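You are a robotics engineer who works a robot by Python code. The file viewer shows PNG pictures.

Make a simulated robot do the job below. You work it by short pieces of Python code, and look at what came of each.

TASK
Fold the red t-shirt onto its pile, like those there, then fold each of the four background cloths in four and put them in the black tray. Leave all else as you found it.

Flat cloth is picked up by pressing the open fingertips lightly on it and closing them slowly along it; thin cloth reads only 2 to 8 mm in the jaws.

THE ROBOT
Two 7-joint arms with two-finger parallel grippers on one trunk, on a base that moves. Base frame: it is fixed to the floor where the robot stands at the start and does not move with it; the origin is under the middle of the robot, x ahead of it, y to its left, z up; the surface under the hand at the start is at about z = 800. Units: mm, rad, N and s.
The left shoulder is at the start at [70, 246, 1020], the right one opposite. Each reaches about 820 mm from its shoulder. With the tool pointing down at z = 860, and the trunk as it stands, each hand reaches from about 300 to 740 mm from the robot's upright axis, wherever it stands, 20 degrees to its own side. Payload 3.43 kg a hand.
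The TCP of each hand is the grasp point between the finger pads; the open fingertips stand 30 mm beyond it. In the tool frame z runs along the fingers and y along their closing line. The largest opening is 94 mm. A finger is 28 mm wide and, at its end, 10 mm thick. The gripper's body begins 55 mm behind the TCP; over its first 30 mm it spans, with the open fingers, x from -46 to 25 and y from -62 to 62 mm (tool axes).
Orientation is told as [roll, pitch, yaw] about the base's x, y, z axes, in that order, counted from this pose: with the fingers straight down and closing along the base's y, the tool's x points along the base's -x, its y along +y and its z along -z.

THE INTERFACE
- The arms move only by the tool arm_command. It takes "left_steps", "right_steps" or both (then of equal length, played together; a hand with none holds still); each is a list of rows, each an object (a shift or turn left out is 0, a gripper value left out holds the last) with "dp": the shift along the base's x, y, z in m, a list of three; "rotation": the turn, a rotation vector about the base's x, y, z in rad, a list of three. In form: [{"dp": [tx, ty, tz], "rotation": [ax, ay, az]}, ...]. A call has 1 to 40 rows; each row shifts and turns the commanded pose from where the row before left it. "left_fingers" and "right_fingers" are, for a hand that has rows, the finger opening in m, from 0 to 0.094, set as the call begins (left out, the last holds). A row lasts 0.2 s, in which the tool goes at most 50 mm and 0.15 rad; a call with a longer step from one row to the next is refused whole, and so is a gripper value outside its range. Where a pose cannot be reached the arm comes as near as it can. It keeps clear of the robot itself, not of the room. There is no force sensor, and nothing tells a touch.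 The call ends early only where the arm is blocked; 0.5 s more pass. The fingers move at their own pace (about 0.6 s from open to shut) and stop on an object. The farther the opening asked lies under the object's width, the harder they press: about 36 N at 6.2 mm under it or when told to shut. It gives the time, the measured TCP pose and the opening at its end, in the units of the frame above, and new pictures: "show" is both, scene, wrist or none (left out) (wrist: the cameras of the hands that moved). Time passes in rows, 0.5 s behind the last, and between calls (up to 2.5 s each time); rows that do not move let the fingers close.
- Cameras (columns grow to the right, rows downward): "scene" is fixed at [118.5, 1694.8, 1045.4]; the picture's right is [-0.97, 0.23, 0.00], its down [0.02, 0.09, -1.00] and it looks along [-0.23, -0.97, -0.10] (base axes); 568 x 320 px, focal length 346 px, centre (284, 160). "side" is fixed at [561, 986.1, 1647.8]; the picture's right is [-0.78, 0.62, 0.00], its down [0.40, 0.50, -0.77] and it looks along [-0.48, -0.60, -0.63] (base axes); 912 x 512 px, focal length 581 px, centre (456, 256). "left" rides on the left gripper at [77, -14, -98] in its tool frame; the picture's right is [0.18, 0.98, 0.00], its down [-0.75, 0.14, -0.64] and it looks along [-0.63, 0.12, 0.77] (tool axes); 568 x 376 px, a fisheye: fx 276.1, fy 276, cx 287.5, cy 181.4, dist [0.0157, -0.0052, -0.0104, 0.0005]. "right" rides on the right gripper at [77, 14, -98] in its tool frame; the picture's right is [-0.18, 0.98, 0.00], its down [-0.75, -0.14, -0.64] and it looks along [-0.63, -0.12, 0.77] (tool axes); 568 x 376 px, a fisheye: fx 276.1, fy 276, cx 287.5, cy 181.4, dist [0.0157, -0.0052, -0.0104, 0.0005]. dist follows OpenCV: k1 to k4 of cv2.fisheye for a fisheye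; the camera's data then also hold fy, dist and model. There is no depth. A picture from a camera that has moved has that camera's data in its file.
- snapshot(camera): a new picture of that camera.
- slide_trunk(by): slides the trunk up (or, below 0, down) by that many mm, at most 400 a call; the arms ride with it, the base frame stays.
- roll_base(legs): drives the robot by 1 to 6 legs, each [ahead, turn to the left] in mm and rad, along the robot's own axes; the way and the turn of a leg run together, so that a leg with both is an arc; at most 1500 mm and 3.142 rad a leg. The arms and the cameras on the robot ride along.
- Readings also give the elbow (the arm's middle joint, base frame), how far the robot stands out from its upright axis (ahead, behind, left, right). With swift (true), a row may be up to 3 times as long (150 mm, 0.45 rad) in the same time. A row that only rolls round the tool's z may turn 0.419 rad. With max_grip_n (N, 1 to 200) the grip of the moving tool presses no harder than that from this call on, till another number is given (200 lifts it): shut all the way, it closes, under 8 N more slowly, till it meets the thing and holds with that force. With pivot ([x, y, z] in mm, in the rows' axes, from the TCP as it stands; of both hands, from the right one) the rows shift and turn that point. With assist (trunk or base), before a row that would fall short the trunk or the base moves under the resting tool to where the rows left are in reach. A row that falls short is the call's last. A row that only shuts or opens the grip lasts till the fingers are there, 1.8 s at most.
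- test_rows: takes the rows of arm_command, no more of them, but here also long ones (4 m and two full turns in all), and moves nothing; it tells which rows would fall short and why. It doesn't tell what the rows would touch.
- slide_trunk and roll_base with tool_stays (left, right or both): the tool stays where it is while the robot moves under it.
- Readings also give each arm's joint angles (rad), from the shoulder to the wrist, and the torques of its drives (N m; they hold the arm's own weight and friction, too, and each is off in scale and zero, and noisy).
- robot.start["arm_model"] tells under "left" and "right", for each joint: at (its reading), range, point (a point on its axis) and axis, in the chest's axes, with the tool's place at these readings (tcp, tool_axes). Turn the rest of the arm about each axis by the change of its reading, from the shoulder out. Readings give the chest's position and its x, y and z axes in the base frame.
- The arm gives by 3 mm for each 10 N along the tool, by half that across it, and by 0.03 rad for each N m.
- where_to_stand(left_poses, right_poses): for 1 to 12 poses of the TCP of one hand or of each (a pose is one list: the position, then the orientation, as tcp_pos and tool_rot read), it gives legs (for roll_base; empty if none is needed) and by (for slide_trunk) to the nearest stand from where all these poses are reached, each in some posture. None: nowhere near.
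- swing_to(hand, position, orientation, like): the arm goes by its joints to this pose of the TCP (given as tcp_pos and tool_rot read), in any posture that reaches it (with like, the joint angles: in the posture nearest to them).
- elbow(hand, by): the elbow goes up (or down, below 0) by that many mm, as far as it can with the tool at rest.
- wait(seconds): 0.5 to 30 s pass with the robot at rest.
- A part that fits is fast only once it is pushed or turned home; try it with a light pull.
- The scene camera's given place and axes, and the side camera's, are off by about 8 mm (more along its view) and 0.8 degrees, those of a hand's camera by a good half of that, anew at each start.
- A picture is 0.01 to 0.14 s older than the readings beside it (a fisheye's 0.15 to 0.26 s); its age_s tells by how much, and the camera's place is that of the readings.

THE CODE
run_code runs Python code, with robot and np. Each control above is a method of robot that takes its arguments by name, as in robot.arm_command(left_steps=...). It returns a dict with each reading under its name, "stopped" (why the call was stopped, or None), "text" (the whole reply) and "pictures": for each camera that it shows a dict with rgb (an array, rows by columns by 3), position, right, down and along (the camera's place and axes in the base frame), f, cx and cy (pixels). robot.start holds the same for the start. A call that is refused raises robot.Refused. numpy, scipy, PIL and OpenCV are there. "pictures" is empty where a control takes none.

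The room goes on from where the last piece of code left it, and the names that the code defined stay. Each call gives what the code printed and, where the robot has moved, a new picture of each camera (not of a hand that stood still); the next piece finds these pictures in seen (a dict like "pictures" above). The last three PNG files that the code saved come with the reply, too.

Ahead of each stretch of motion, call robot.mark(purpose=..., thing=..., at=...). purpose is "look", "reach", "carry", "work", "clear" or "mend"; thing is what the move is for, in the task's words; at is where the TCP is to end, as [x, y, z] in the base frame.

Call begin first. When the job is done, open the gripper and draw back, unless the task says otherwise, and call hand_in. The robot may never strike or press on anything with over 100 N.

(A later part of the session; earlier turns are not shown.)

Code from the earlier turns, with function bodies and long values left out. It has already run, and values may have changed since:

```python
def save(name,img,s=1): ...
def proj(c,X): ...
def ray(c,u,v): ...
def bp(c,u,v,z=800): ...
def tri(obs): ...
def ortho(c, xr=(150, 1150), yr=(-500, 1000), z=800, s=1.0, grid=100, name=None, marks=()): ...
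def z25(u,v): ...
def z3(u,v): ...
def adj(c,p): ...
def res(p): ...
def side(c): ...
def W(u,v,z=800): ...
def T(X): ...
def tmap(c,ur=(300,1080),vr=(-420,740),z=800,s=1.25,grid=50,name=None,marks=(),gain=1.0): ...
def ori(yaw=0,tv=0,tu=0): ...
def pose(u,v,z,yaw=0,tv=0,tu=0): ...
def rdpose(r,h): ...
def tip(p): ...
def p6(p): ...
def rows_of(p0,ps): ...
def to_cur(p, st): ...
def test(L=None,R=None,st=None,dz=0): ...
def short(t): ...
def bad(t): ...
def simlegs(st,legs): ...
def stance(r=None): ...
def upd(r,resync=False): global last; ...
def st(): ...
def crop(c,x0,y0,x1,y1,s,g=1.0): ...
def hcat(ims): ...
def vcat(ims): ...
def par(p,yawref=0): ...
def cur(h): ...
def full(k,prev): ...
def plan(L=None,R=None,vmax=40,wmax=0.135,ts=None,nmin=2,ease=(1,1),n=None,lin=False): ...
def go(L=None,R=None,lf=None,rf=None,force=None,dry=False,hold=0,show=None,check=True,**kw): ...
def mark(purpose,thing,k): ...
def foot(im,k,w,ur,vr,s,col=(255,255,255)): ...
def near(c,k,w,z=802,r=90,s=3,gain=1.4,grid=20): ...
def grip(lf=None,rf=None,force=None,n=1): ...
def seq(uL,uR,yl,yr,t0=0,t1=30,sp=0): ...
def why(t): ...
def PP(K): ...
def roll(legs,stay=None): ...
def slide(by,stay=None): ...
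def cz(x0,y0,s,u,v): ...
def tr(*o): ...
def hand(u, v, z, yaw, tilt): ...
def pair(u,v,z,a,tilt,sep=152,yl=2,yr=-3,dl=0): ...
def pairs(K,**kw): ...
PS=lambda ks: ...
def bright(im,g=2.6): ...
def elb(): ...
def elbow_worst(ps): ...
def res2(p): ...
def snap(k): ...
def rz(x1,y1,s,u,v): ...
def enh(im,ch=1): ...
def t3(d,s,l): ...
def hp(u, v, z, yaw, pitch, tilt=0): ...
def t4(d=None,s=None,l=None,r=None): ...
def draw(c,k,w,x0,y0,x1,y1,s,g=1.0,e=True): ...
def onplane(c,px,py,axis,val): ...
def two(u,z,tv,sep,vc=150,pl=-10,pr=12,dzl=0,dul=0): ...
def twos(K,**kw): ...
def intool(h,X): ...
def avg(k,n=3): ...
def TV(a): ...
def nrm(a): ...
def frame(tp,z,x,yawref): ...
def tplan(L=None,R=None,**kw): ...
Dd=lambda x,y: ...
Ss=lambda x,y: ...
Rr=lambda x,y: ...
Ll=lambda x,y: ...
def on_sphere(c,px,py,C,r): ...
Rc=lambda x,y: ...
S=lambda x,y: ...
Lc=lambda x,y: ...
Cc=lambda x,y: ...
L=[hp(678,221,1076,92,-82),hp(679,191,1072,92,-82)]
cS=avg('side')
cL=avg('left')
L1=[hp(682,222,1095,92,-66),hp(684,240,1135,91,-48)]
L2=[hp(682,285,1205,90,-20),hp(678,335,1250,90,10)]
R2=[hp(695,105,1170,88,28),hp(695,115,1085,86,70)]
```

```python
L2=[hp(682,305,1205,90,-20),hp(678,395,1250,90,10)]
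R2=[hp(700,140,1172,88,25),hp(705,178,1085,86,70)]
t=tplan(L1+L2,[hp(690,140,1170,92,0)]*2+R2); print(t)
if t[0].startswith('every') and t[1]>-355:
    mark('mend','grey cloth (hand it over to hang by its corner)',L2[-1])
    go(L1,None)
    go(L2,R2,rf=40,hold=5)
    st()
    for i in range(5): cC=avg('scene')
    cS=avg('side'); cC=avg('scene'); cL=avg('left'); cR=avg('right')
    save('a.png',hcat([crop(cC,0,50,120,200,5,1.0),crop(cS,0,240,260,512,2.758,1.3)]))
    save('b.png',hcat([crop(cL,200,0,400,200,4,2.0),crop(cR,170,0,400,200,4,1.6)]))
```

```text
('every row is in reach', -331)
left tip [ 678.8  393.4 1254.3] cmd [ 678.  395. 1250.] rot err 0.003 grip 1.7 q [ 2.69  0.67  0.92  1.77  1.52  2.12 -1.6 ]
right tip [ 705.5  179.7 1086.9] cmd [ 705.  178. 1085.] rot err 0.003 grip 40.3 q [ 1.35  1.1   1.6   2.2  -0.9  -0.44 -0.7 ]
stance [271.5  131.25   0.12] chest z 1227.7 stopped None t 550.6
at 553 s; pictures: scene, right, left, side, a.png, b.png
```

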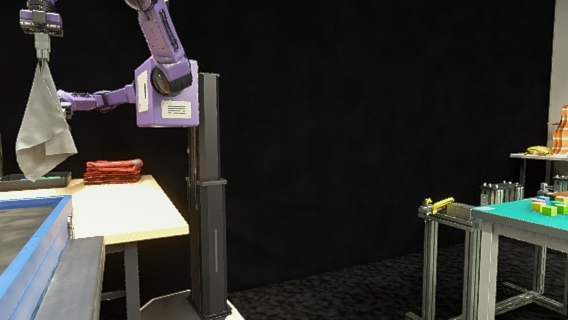

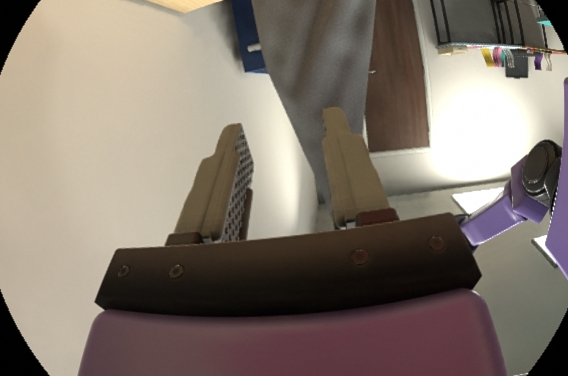

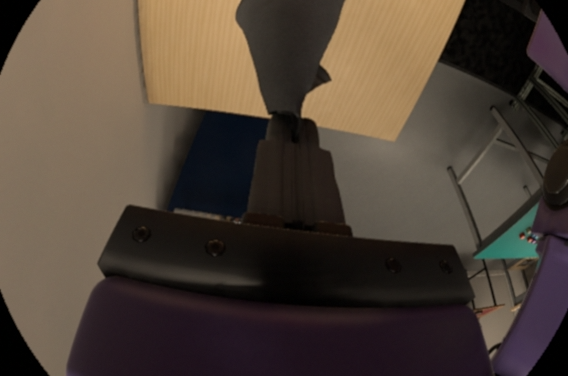

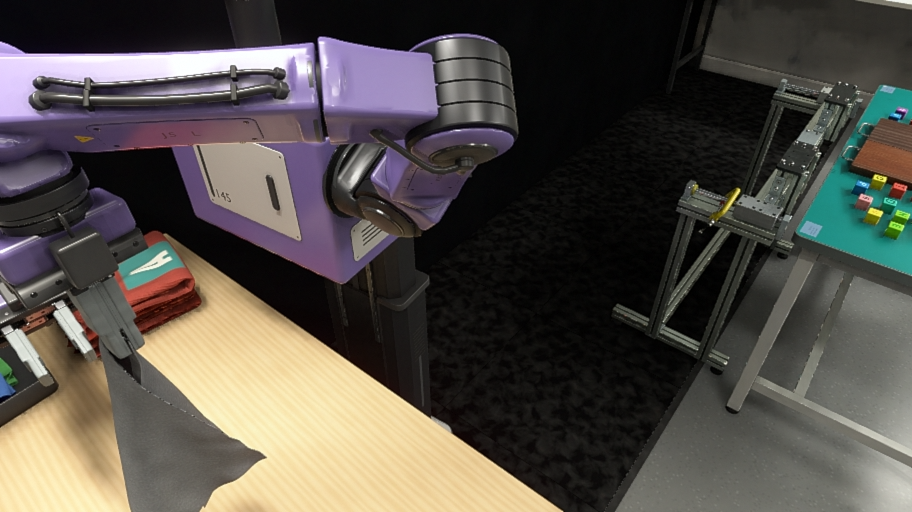

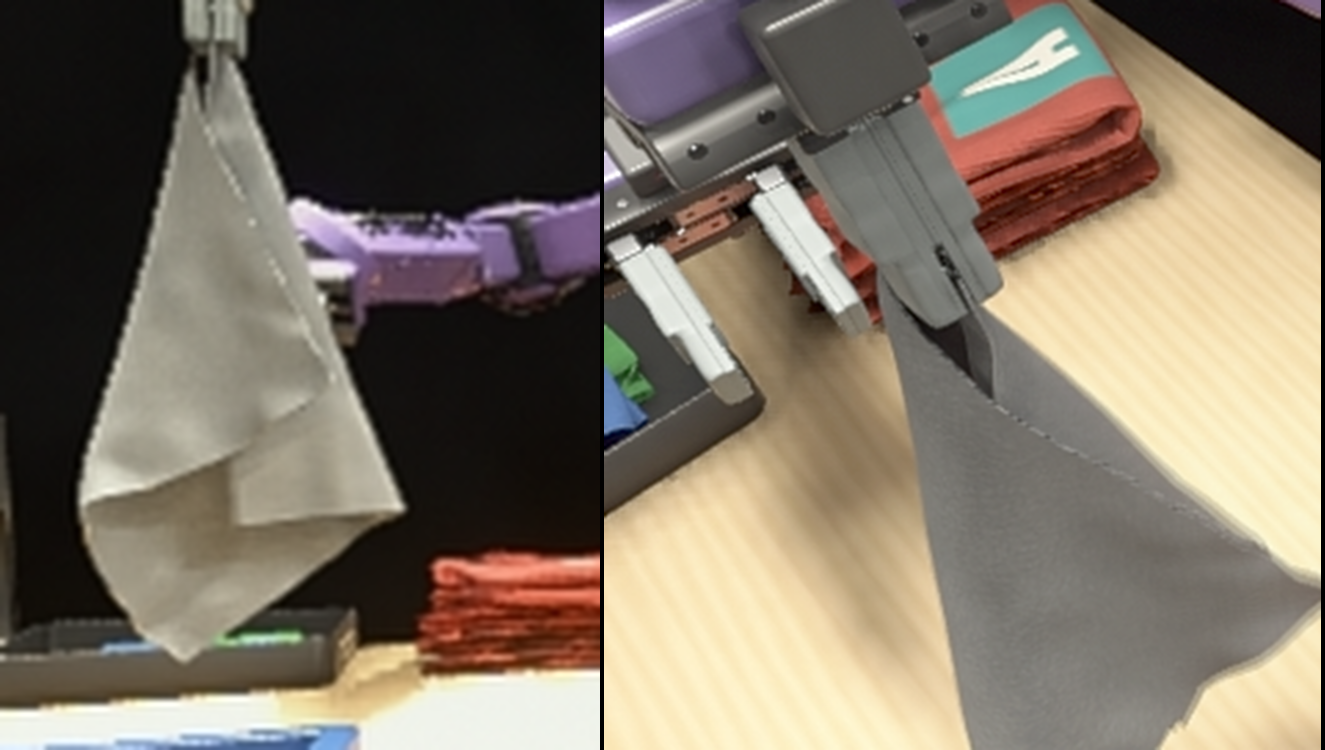

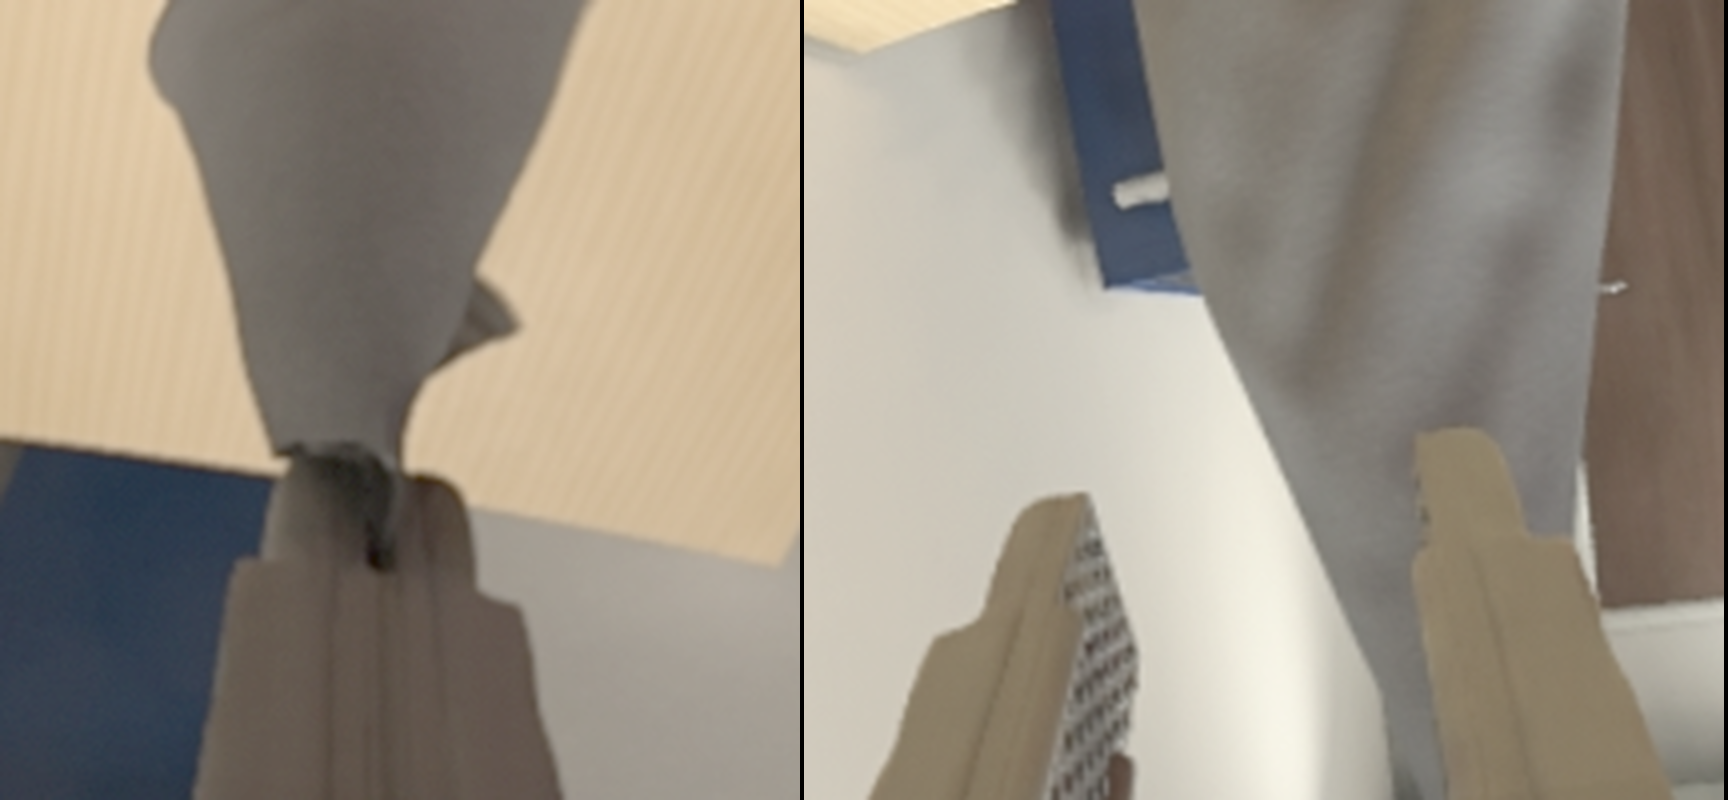

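```python
for i in range(3): cC=avg('scene')
cS=avg('side'); cC=avg('scene'); cL=avg('left')
save('a.png',hcat([crop(cC,0,50,100,200,6,1.0),crop(cS,90,340,290,512,5.233,1.4)]))
print([ (j['range']) for j in robot.start['arm_model']['left']['joints']] if 'joints' in robot.start['arm_model']['left'] else robot.start['arm_model']['left'].keys())
B=tr((cC,cz(0,50,5,337,385)),(cS,(266,457)),(cL,cz(200,0,4,522,325))); print(B)
```

```text
dict_keys(['at', 'range', 'point', 'axis', 'slides', 'tcp', 'tool_axes'])
(array([ 620.5,  451.8, 1055.6]), array([1.4, 0.8, 0.8]))
at 556 s; pictures: a.png
```

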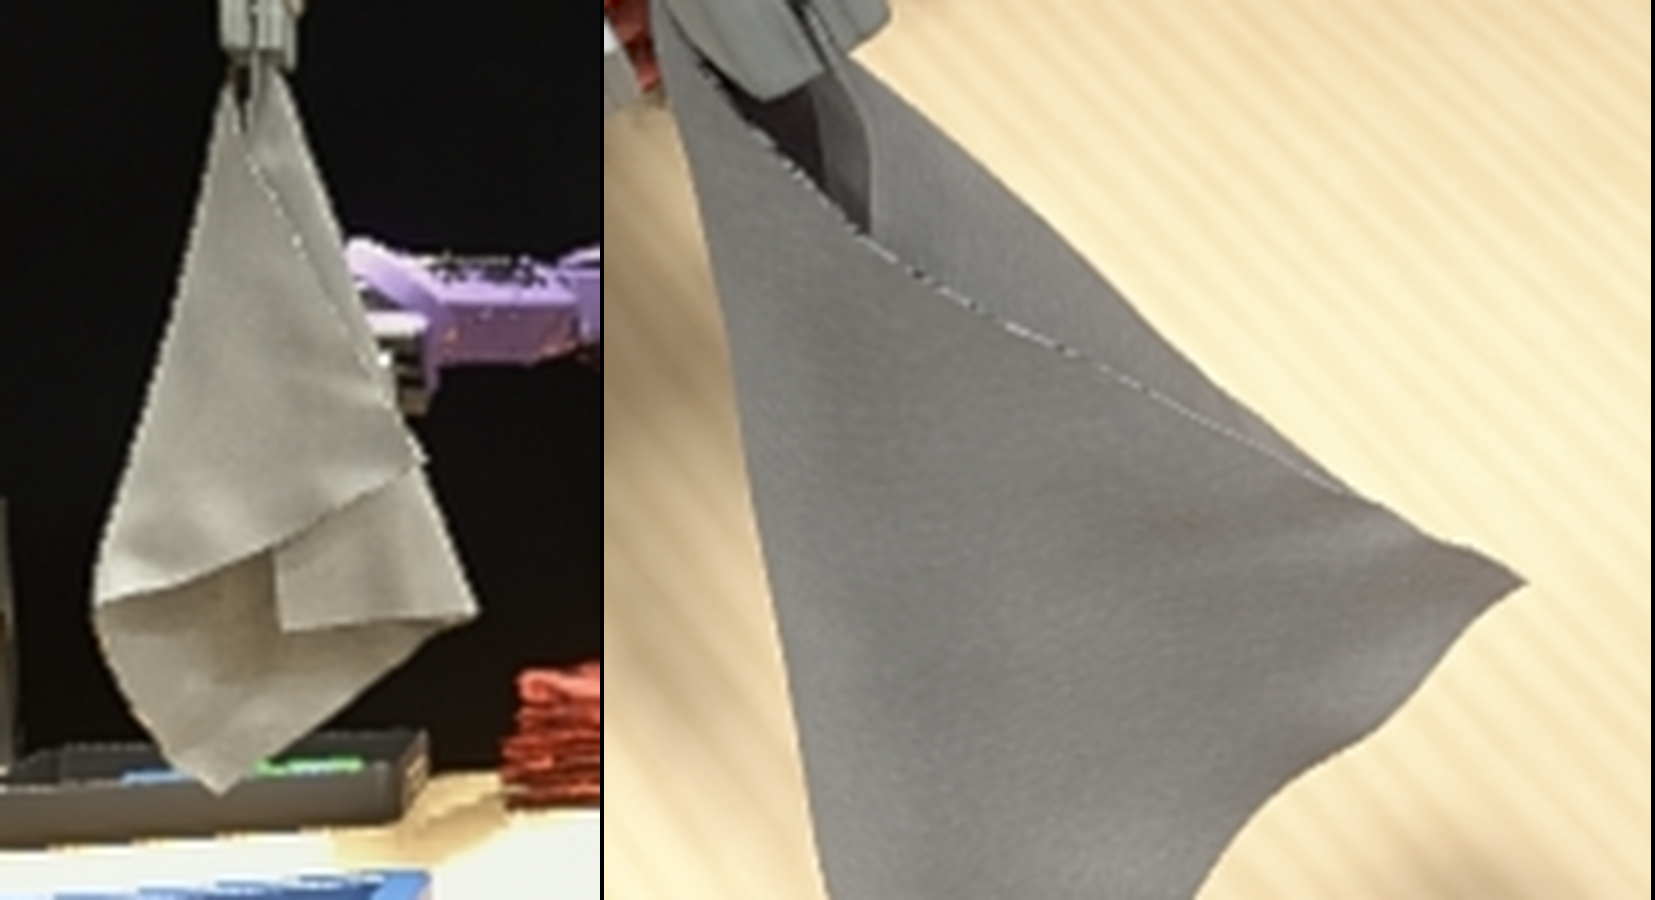

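```python
print(robot.start['arm_model']['left']['range'])
L=[hp(705,390,1250,141,10),hp(735,385,1250,193,10)]
R=[hp(684,232,1072,84,70)]
t=tplan(L,R); print(t)
```

```text
[[-1.15192, 2.96706], [-0.40143, 2.56563], [-2.56563, 2.56563], [0.03491, 2.51327], [-2.86234, 2.86234], [-2.86234, 2.86234], [-3.00197, 3.00197]]
('every row is in reach', -330)
at 556 s; pictures: scene, side
```

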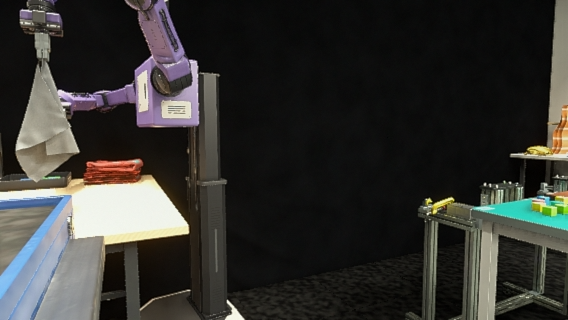

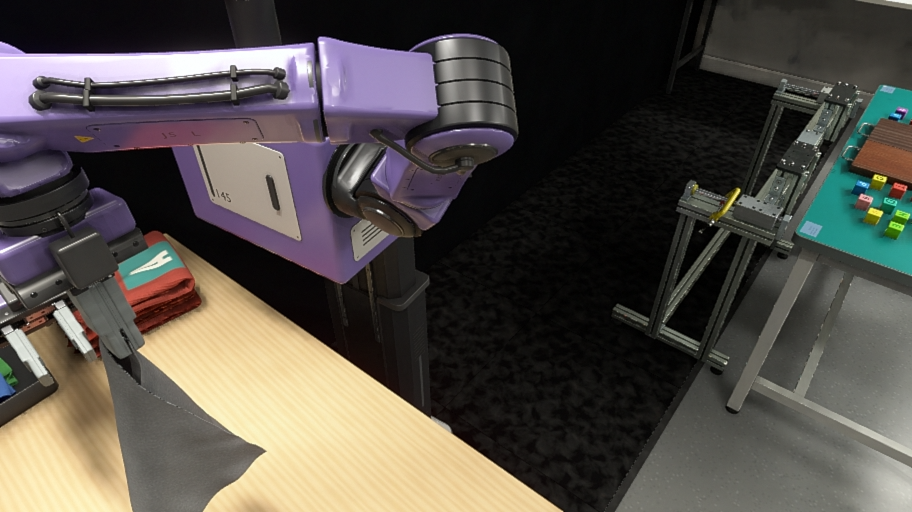

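```python
mark('mend','corner of the grey cloth',R[-1])
go(L,R,hold=6)
st()
for i in range(8): cC=avg('scene')
cS=avg('side'); cC=avg('scene'); cL=avg('left'); cR=avg('right')
save('a.png',hcat([crop(cC,0,50,120,200,5,1.0),crop(cS,0,240,260,512,2.758,1.3)]))
save('b.png',hcat([crop(cL,160,0,400,200,3.5,2.0),crop(cR,170,0,400,200,3.5,1.6)]))
```

```text
left tip [ 735.7  383.3 1252.7] cmd [ 735.  385. 1250.] rot err 0.004 grip 1.7 q [ 2.49  0.52  0.89  1.37  1.67  2.21 -0.06]
right tip [ 682.9  233.2 1073.7] cmd [ 684.  232. 1072.] rot err 0.004 grip 40.3 q [ 1.64  0.9   1.24  2.22 -1.52 -0.12 -0.12]
stance [271.5  131.25   0.12] chest z 1227.6 stopped None t 560.5
at 562 s; pictures: scene, right, left, side, a.png, b.png
```

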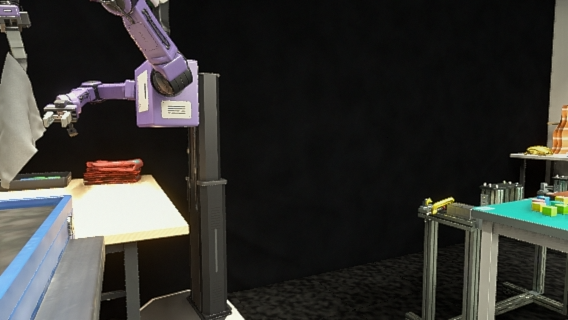

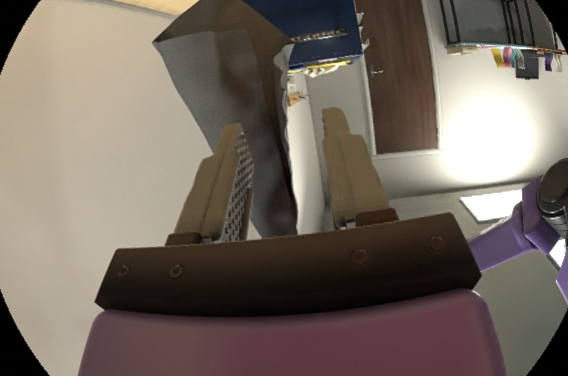

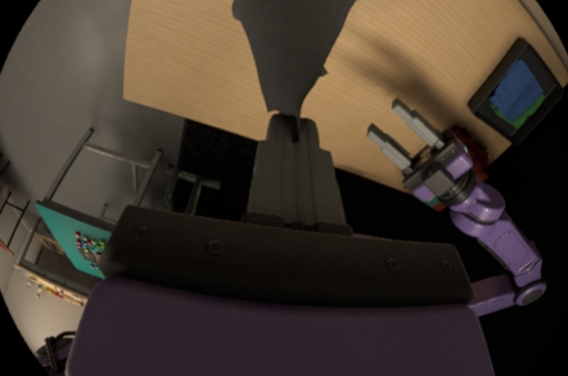

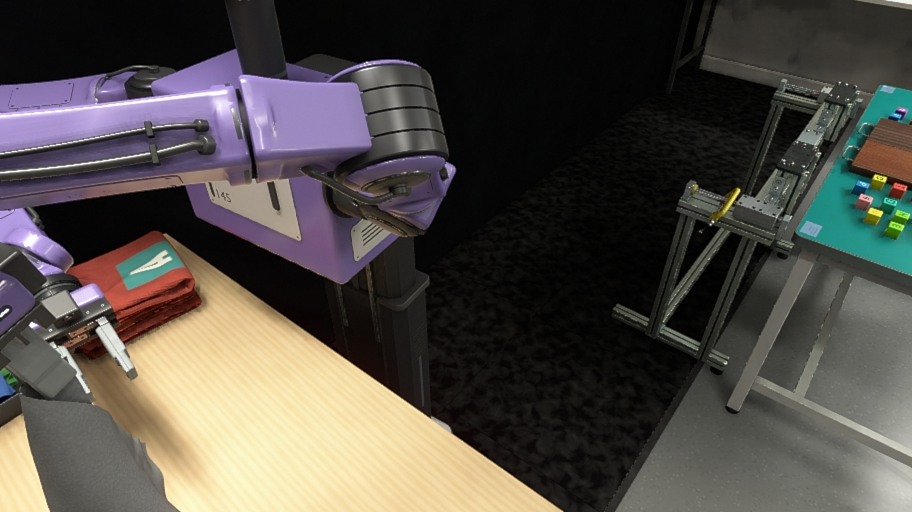

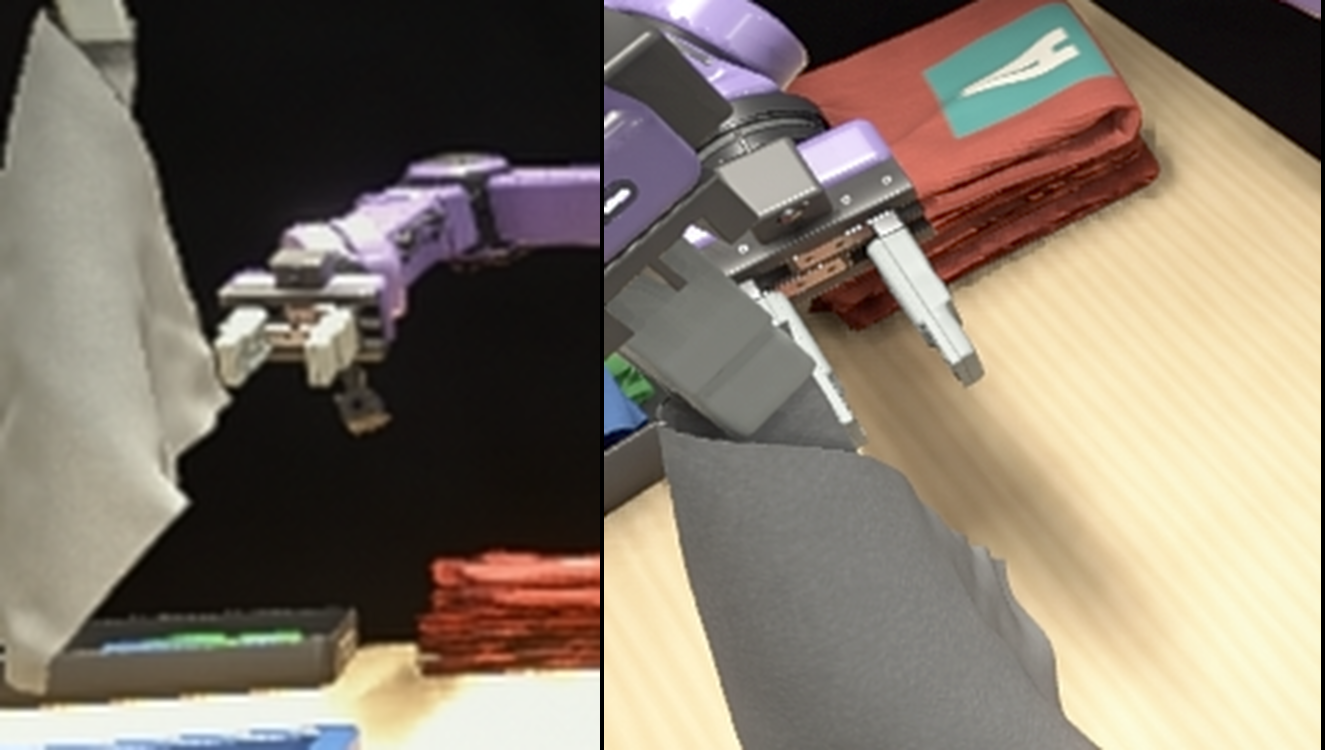

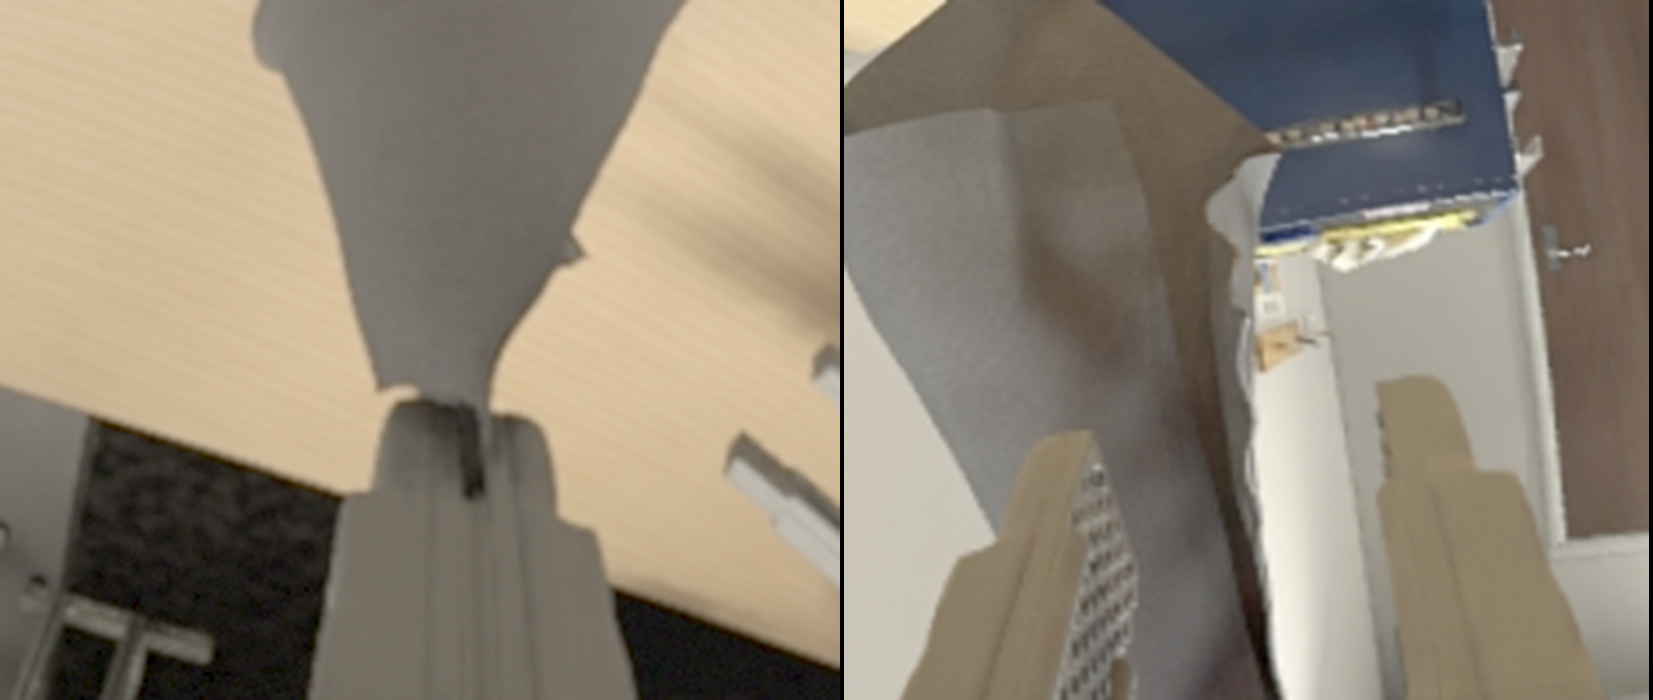

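```python
a=(cC,cz(0,50,5,231,400)); b=(cL,cz(160,0,3.5,585,257)); c=(cS,cz(0,240,2.758,988-604,546))
B=tr(a,b,c); print(B, intool('right',B[0]), proj(cR,B[0]) if True else '')
save('a.png',hcat([crop(cR,250,20,330,160,6,1.8),crop(cS,110,410,190,512,8.236,1.5)]))
```

```text
(array([ 694.5,  315.5, 1048.5]), array([1.9, 3.5, 4.4])) [ -4.9  -3.1 116.7] [ 80.93 152.31]
at 562 s; pictures: a.png
```

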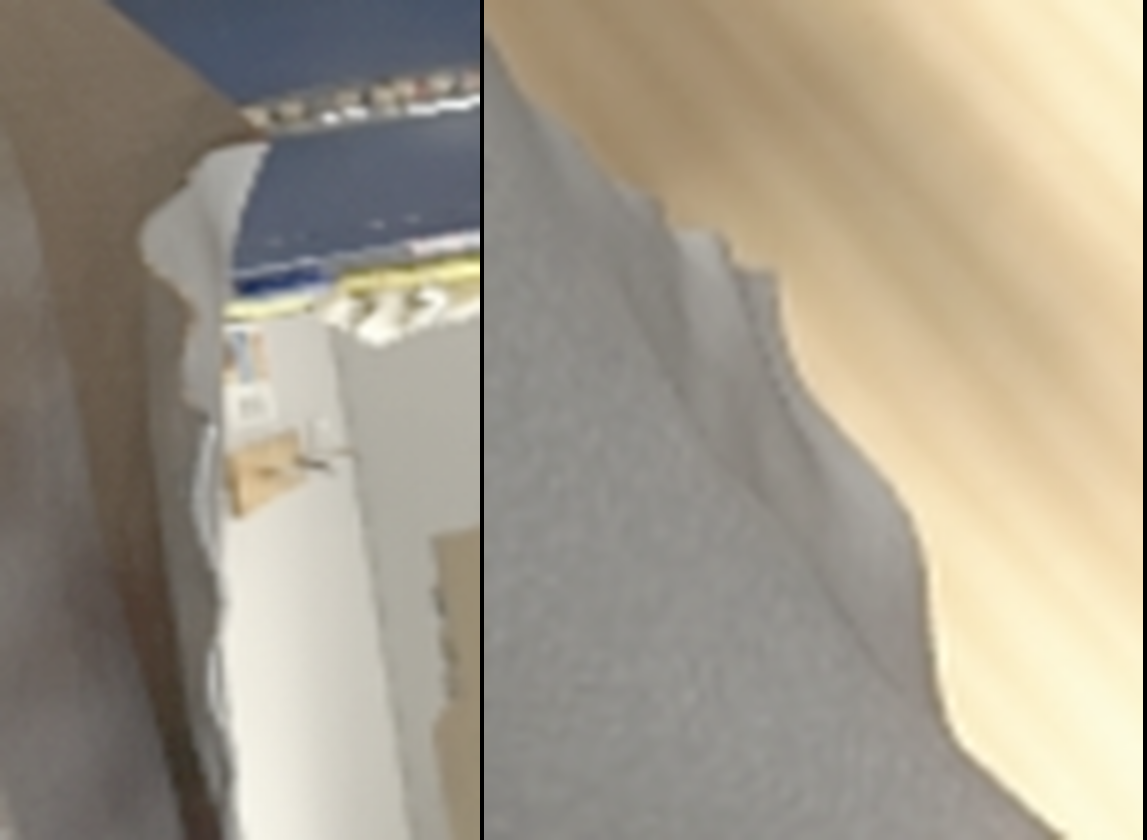

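```python
d=(cR,cz(250,20,6,215,420)); c=(cS,cz(110,410,8.236,775-484,272))
B=tr(a,b,c,d); print(B, intool('right',B[0]))
print(tr(c,d),tr(a,d),tr(b,d))
```

```text
(array([ 694. ,  318.7, 1046.5]), array([0.6, 0.2, 0.8, 1.1])) [ -4.1  -2.3 120.3]
(array([ 694.3,  319.3, 1046.5]), array([0.8, 0.8])) (array([ 694.2,  313.9, 1046.6]), array([0.1, 0.1])) (array([ 694.6,  318.5, 1046.7]), array([0.5, 0.5]))
at 562 s; pictures: none, as the robot has not moved
```

```python
R=[hp(693,300,1063,84,70),hp(697.5,341,1049,84,70)]
t=tplan(None,R); print(t)
mark('mend','corner of the grey cloth',R[-1])
go(None,R,rf=32,vmax=30,hold=1)
st()
cS=avg('side'); cC=avg('scene'); cL=avg('left'); cR=avg('right')
save('a.png',hcat([crop(cR,210,60,370,220,4.5,2.0),crop(cL,280,20,400,140,6,2.0)]))
```

```text
('every row is in reach', -265)
left tip [ 736.   383.3 1252.9] cmd [ 735.  385. 1250.] rot err 0.004 grip 1.7 q [ 2.49  0.52  0.89  1.37  1.67  2.21 -0.06]
right tip [ 695.9  343.4 1051.6] cmd [ 697.5  341.  1049. ] rot err 0.004 grip 31.6 q [ 1.35  0.53  1.5   1.94 -2.04 -0.3   0.4 ]
stance [271.5  131.25   0.12] chest z 1227.6 stopped None t 563.6
at 564 s; pictures: scene, right, side, a.png
```

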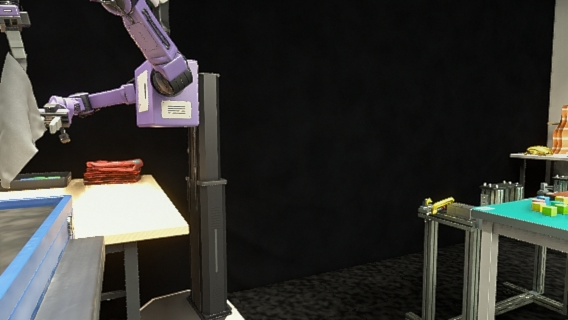

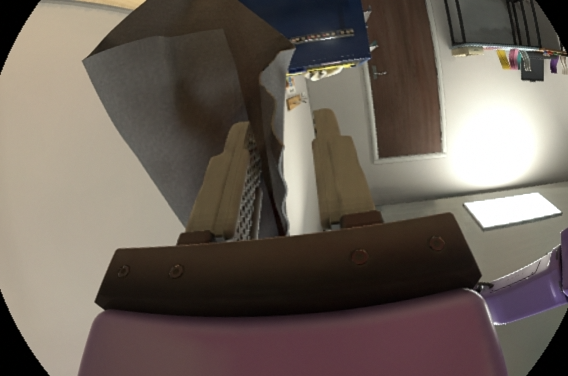

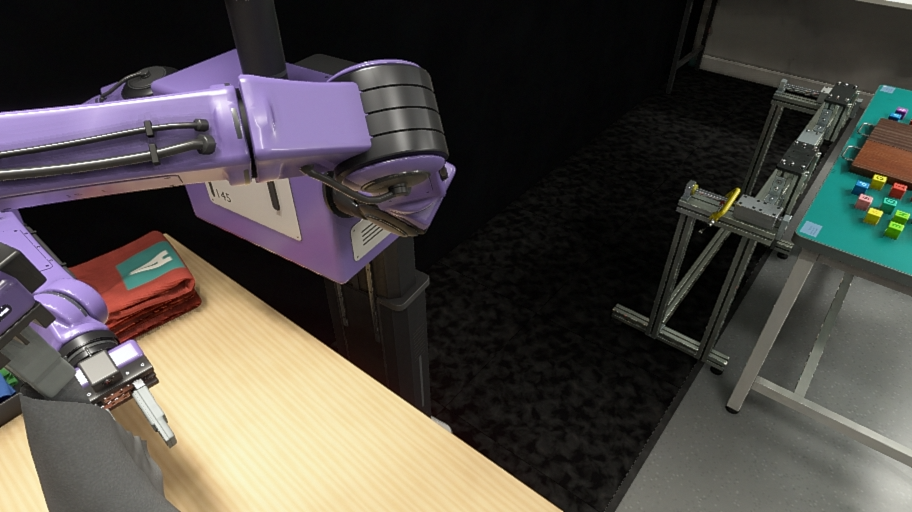

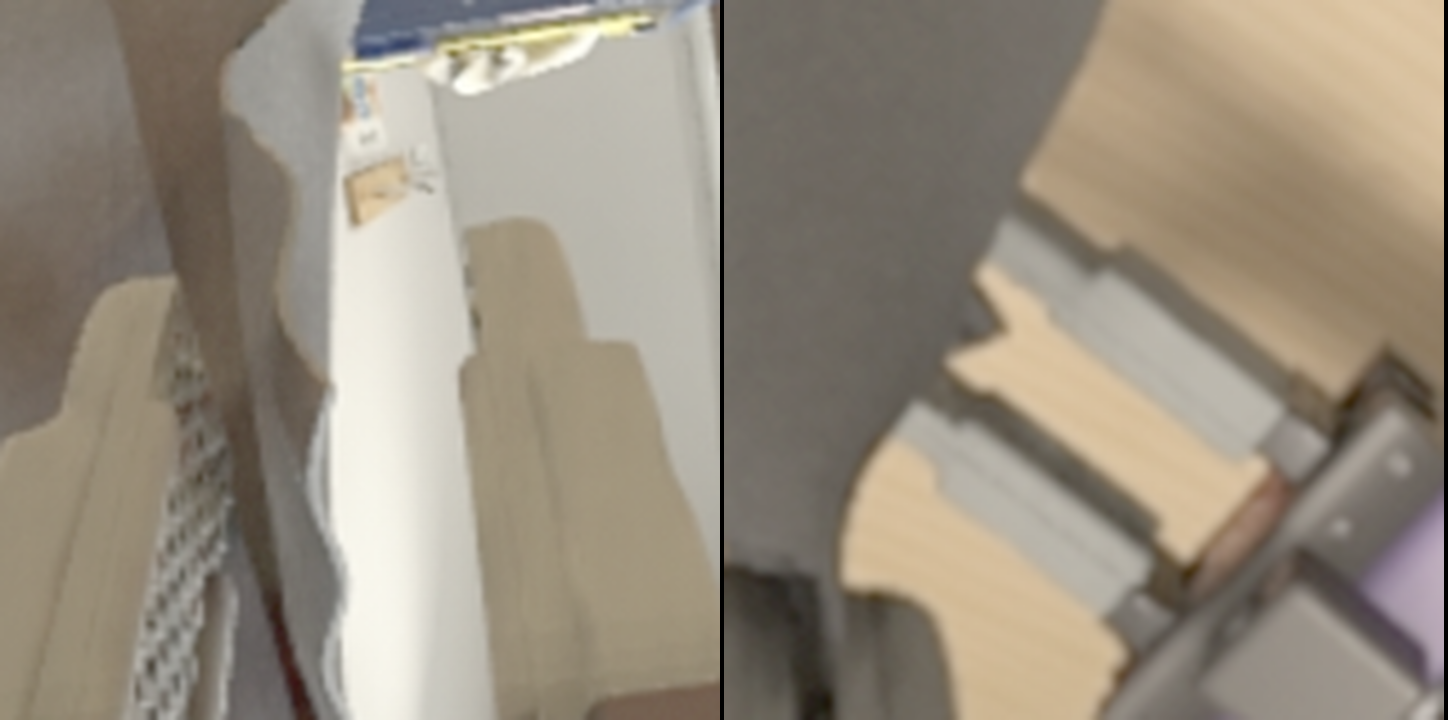

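```python
grip(None,0,40,n=2)
st()
R1=[hp(697,285,1105,72,42),hp(688,192,1195,40,0)]
L1=[hp(722,408,1240,193,5),hp(690,418,1212,193,0)]
R2=[hp(678,178,1212,22,-10),hp(668,170,1222,0,-18)]
L2=[hp(685,440,1150,140,-35),hp(660,370,1040,104,-72)]
print(tplan(L1,R1)); print(tplan(L1+L2,R1+R2))
```

```text
left tip [ 736.   383.6 1252.8] cmd [ 735.  385. 1250.] rot err 0.004 grip 1.7 q [ 2.49  0.52  0.89  1.37  1.67  2.21 -0.06]
right tip [ 697.1  341.7 1052.2] cmd [ 697.5  341.  1049. ] rot err 0.004 grip 1.7 q [ 1.34  0.53  1.5   1.94 -2.04 -0.3   0.4 ]
stance [271.5  131.25   0.12] chest z 1227.6 stopped None t 564.4
('every row is in reach', -200)
('every row is in reach', -199)
at 565 s; pictures: scene, right, side
```

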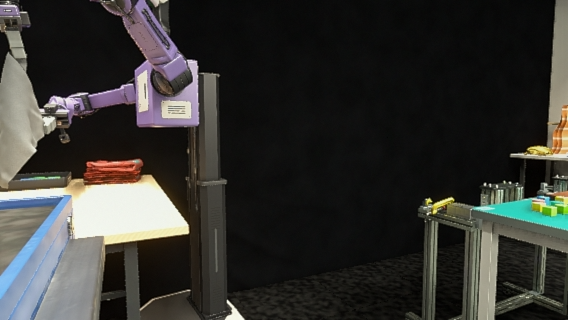

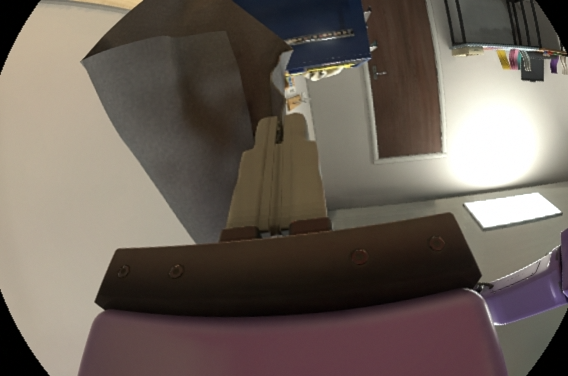

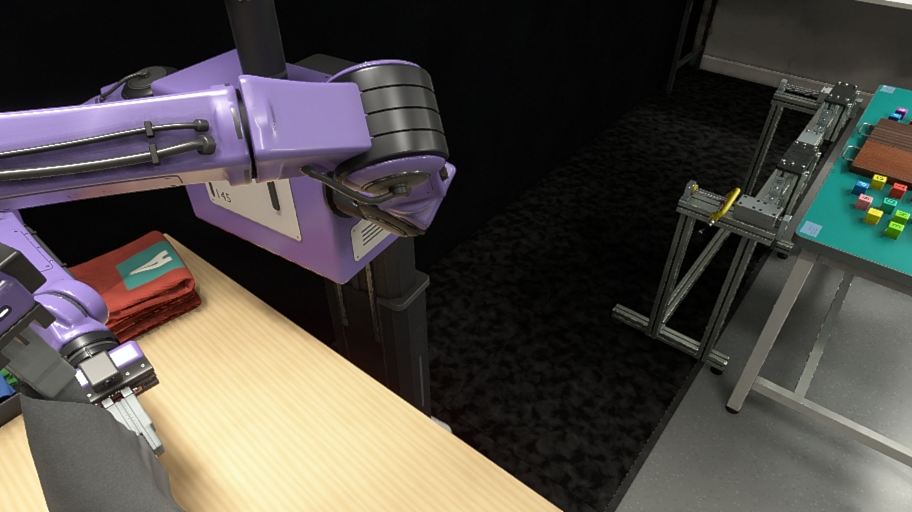

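```python
mark('mend','grey cloth (hand it over to hang by its corner)',R1[-1])
go(L1,R1,hold=2)
st()
cS=avg('side'); cC=avg('scene'); cL=avg('left'); cR=avg('right')
save('a.png',hcat([crop(cC,0,50,120,200,5,1.0),crop(cS,0,240,260,512,2.758,1.3)]))
save('b.png',hcat([crop(cL,160,0,460,200,3,2.0),crop(cR,170,0,470,200,3,1.6)]))
```

```text
left tip [ 690.2  412.3 1215.5] cmd [ 690.  418. 1212.] rot err 0.027 grip 1.7 q [2.61 0.84 0.91 1.81 1.6  1.96 0.22]
right tip [ 685.3  199.7 1198. ] cmd [ 688.  192. 1195.] rot err 0.023 grip 2.1 q [ 2.27  0.27  1.35  1.61 -0.31 -1.85  1.25]
stance [271.5  131.25   0.12] chest z 1227.9 stopped None t 568.5
at 570 s; pictures: scene, right, left, side, a.png, b.png
```

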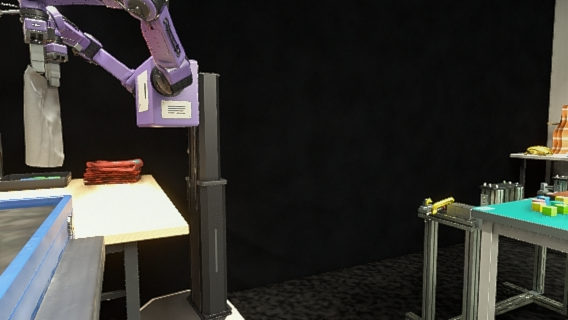

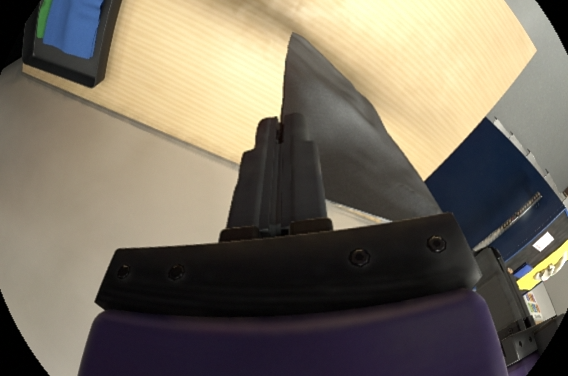

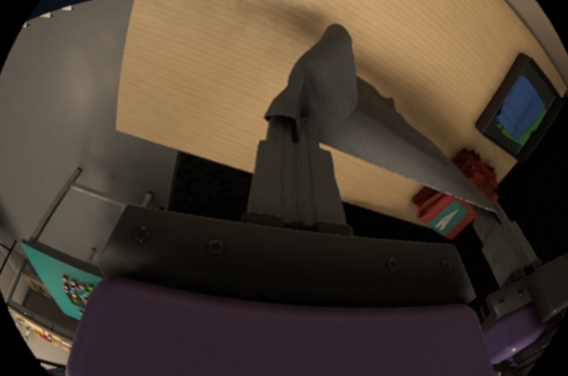

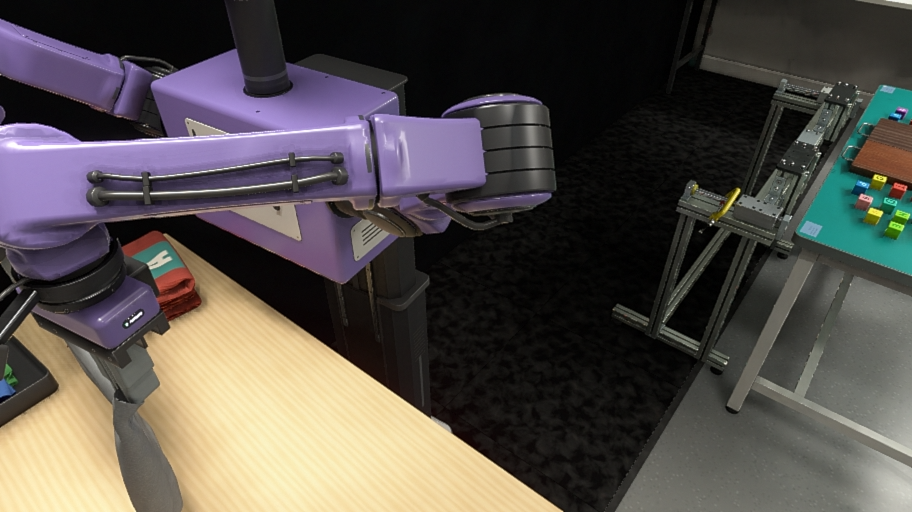

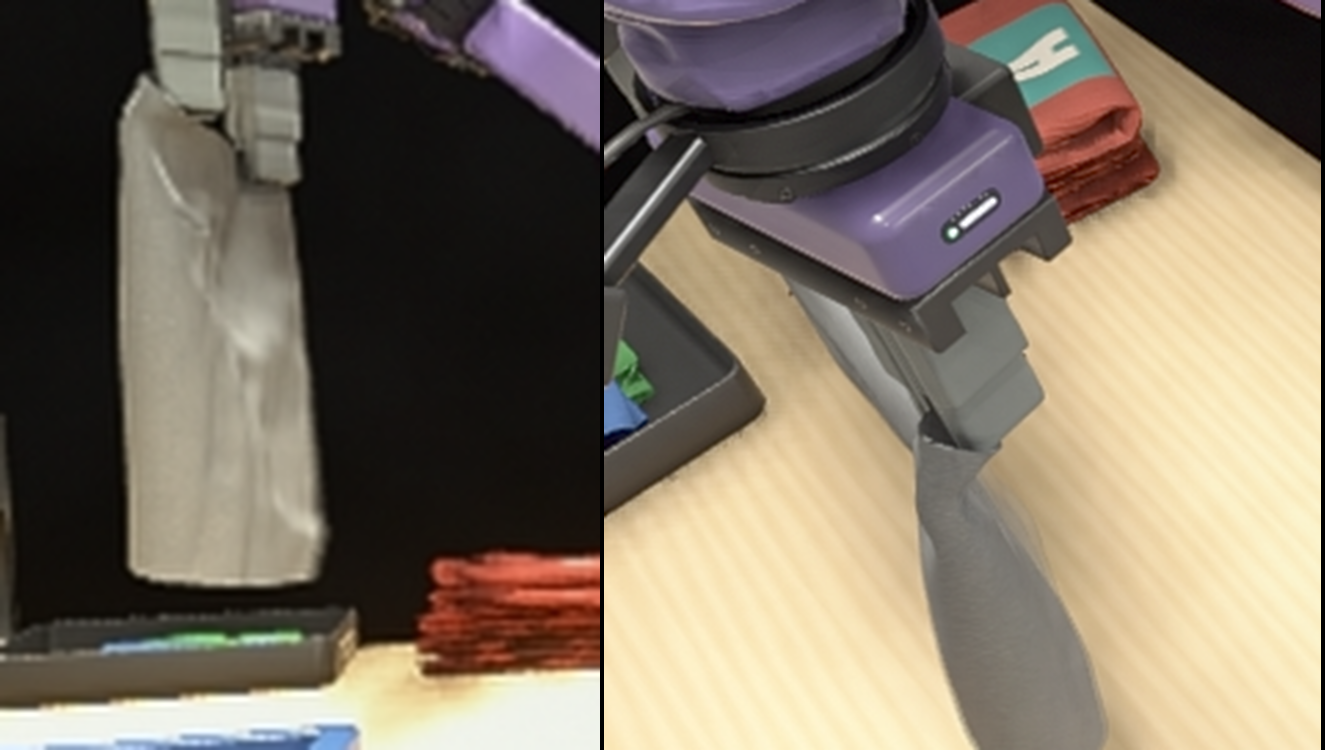

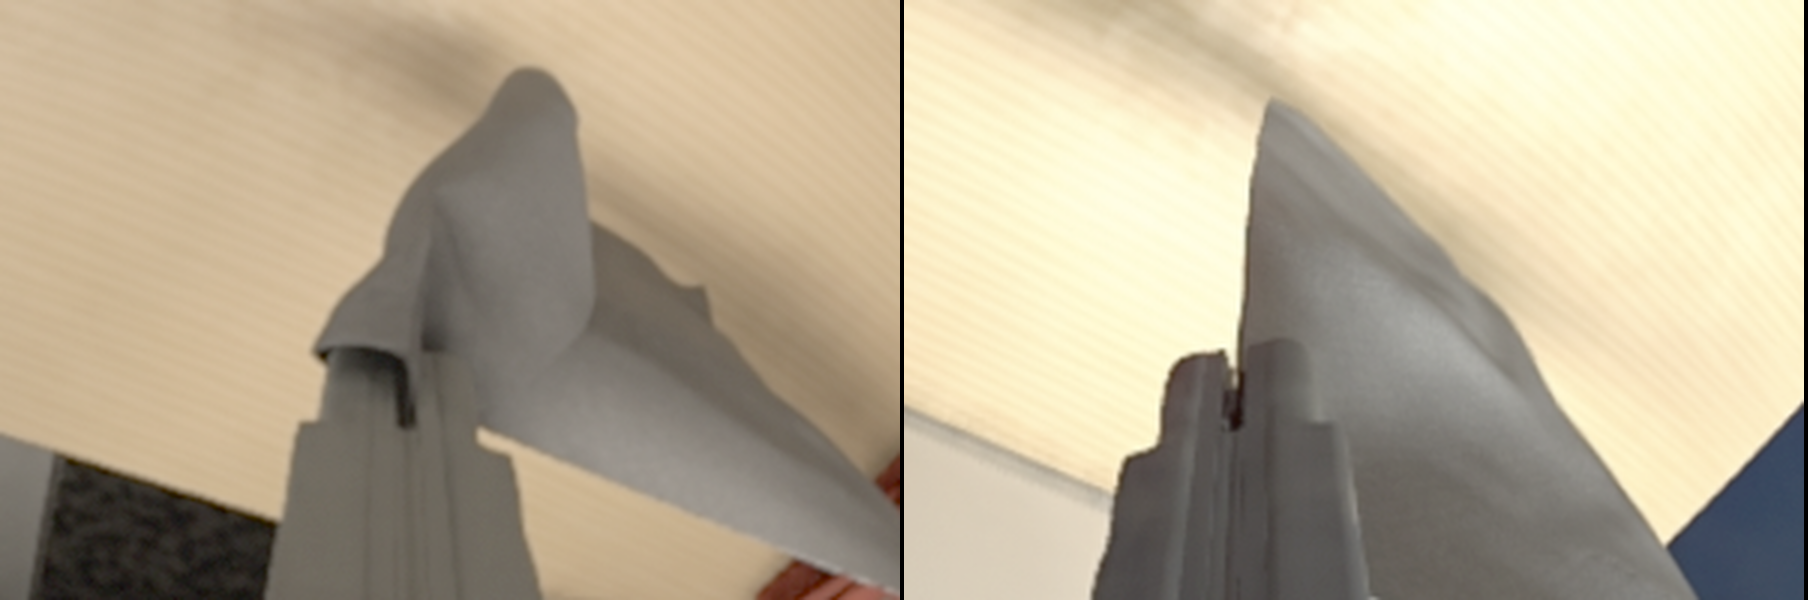

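```python
grip(34,None)
mark('mend','second corner of the grey cloth',L2[-1])
go(L2,R2,hold=6)
st()
for i in range(8): cC=avg('scene')
cS=avg('side'); cC=avg('scene'); cL=avg('left'); cR=avg('right')
save('a.png',hcat([crop(cC,0,60,120,200,6,1.0),crop(cS,0,240,210,500,3.23,1.3)]))
save('b.png',hcat([crop(cL,180,0,400,200,3.5,2.0),crop(cR,230,20,390,170,4.667,2.0)]))
```

```text
left tip [ 661.1  368.5 1043.1] cmd [ 660.  370. 1040.] rot err 0.005 grip 33.9 q [ 2.53  1.48  0.23  2.06  2.66  0.98 -2.06]
right tip [ 667.6  171.3 1225.1] cmd [ 668.  170. 1222.] rot err 0.002 grip 2.0 q [ 2.42  0.24  1.1   1.47  0.21 -2.01  1.79]
stance [271.5  131.25   0.12] chest z 1227.2 stopped None t 576.0
at 579 s; pictures: scene, right, left, side, a.png, b.png
```

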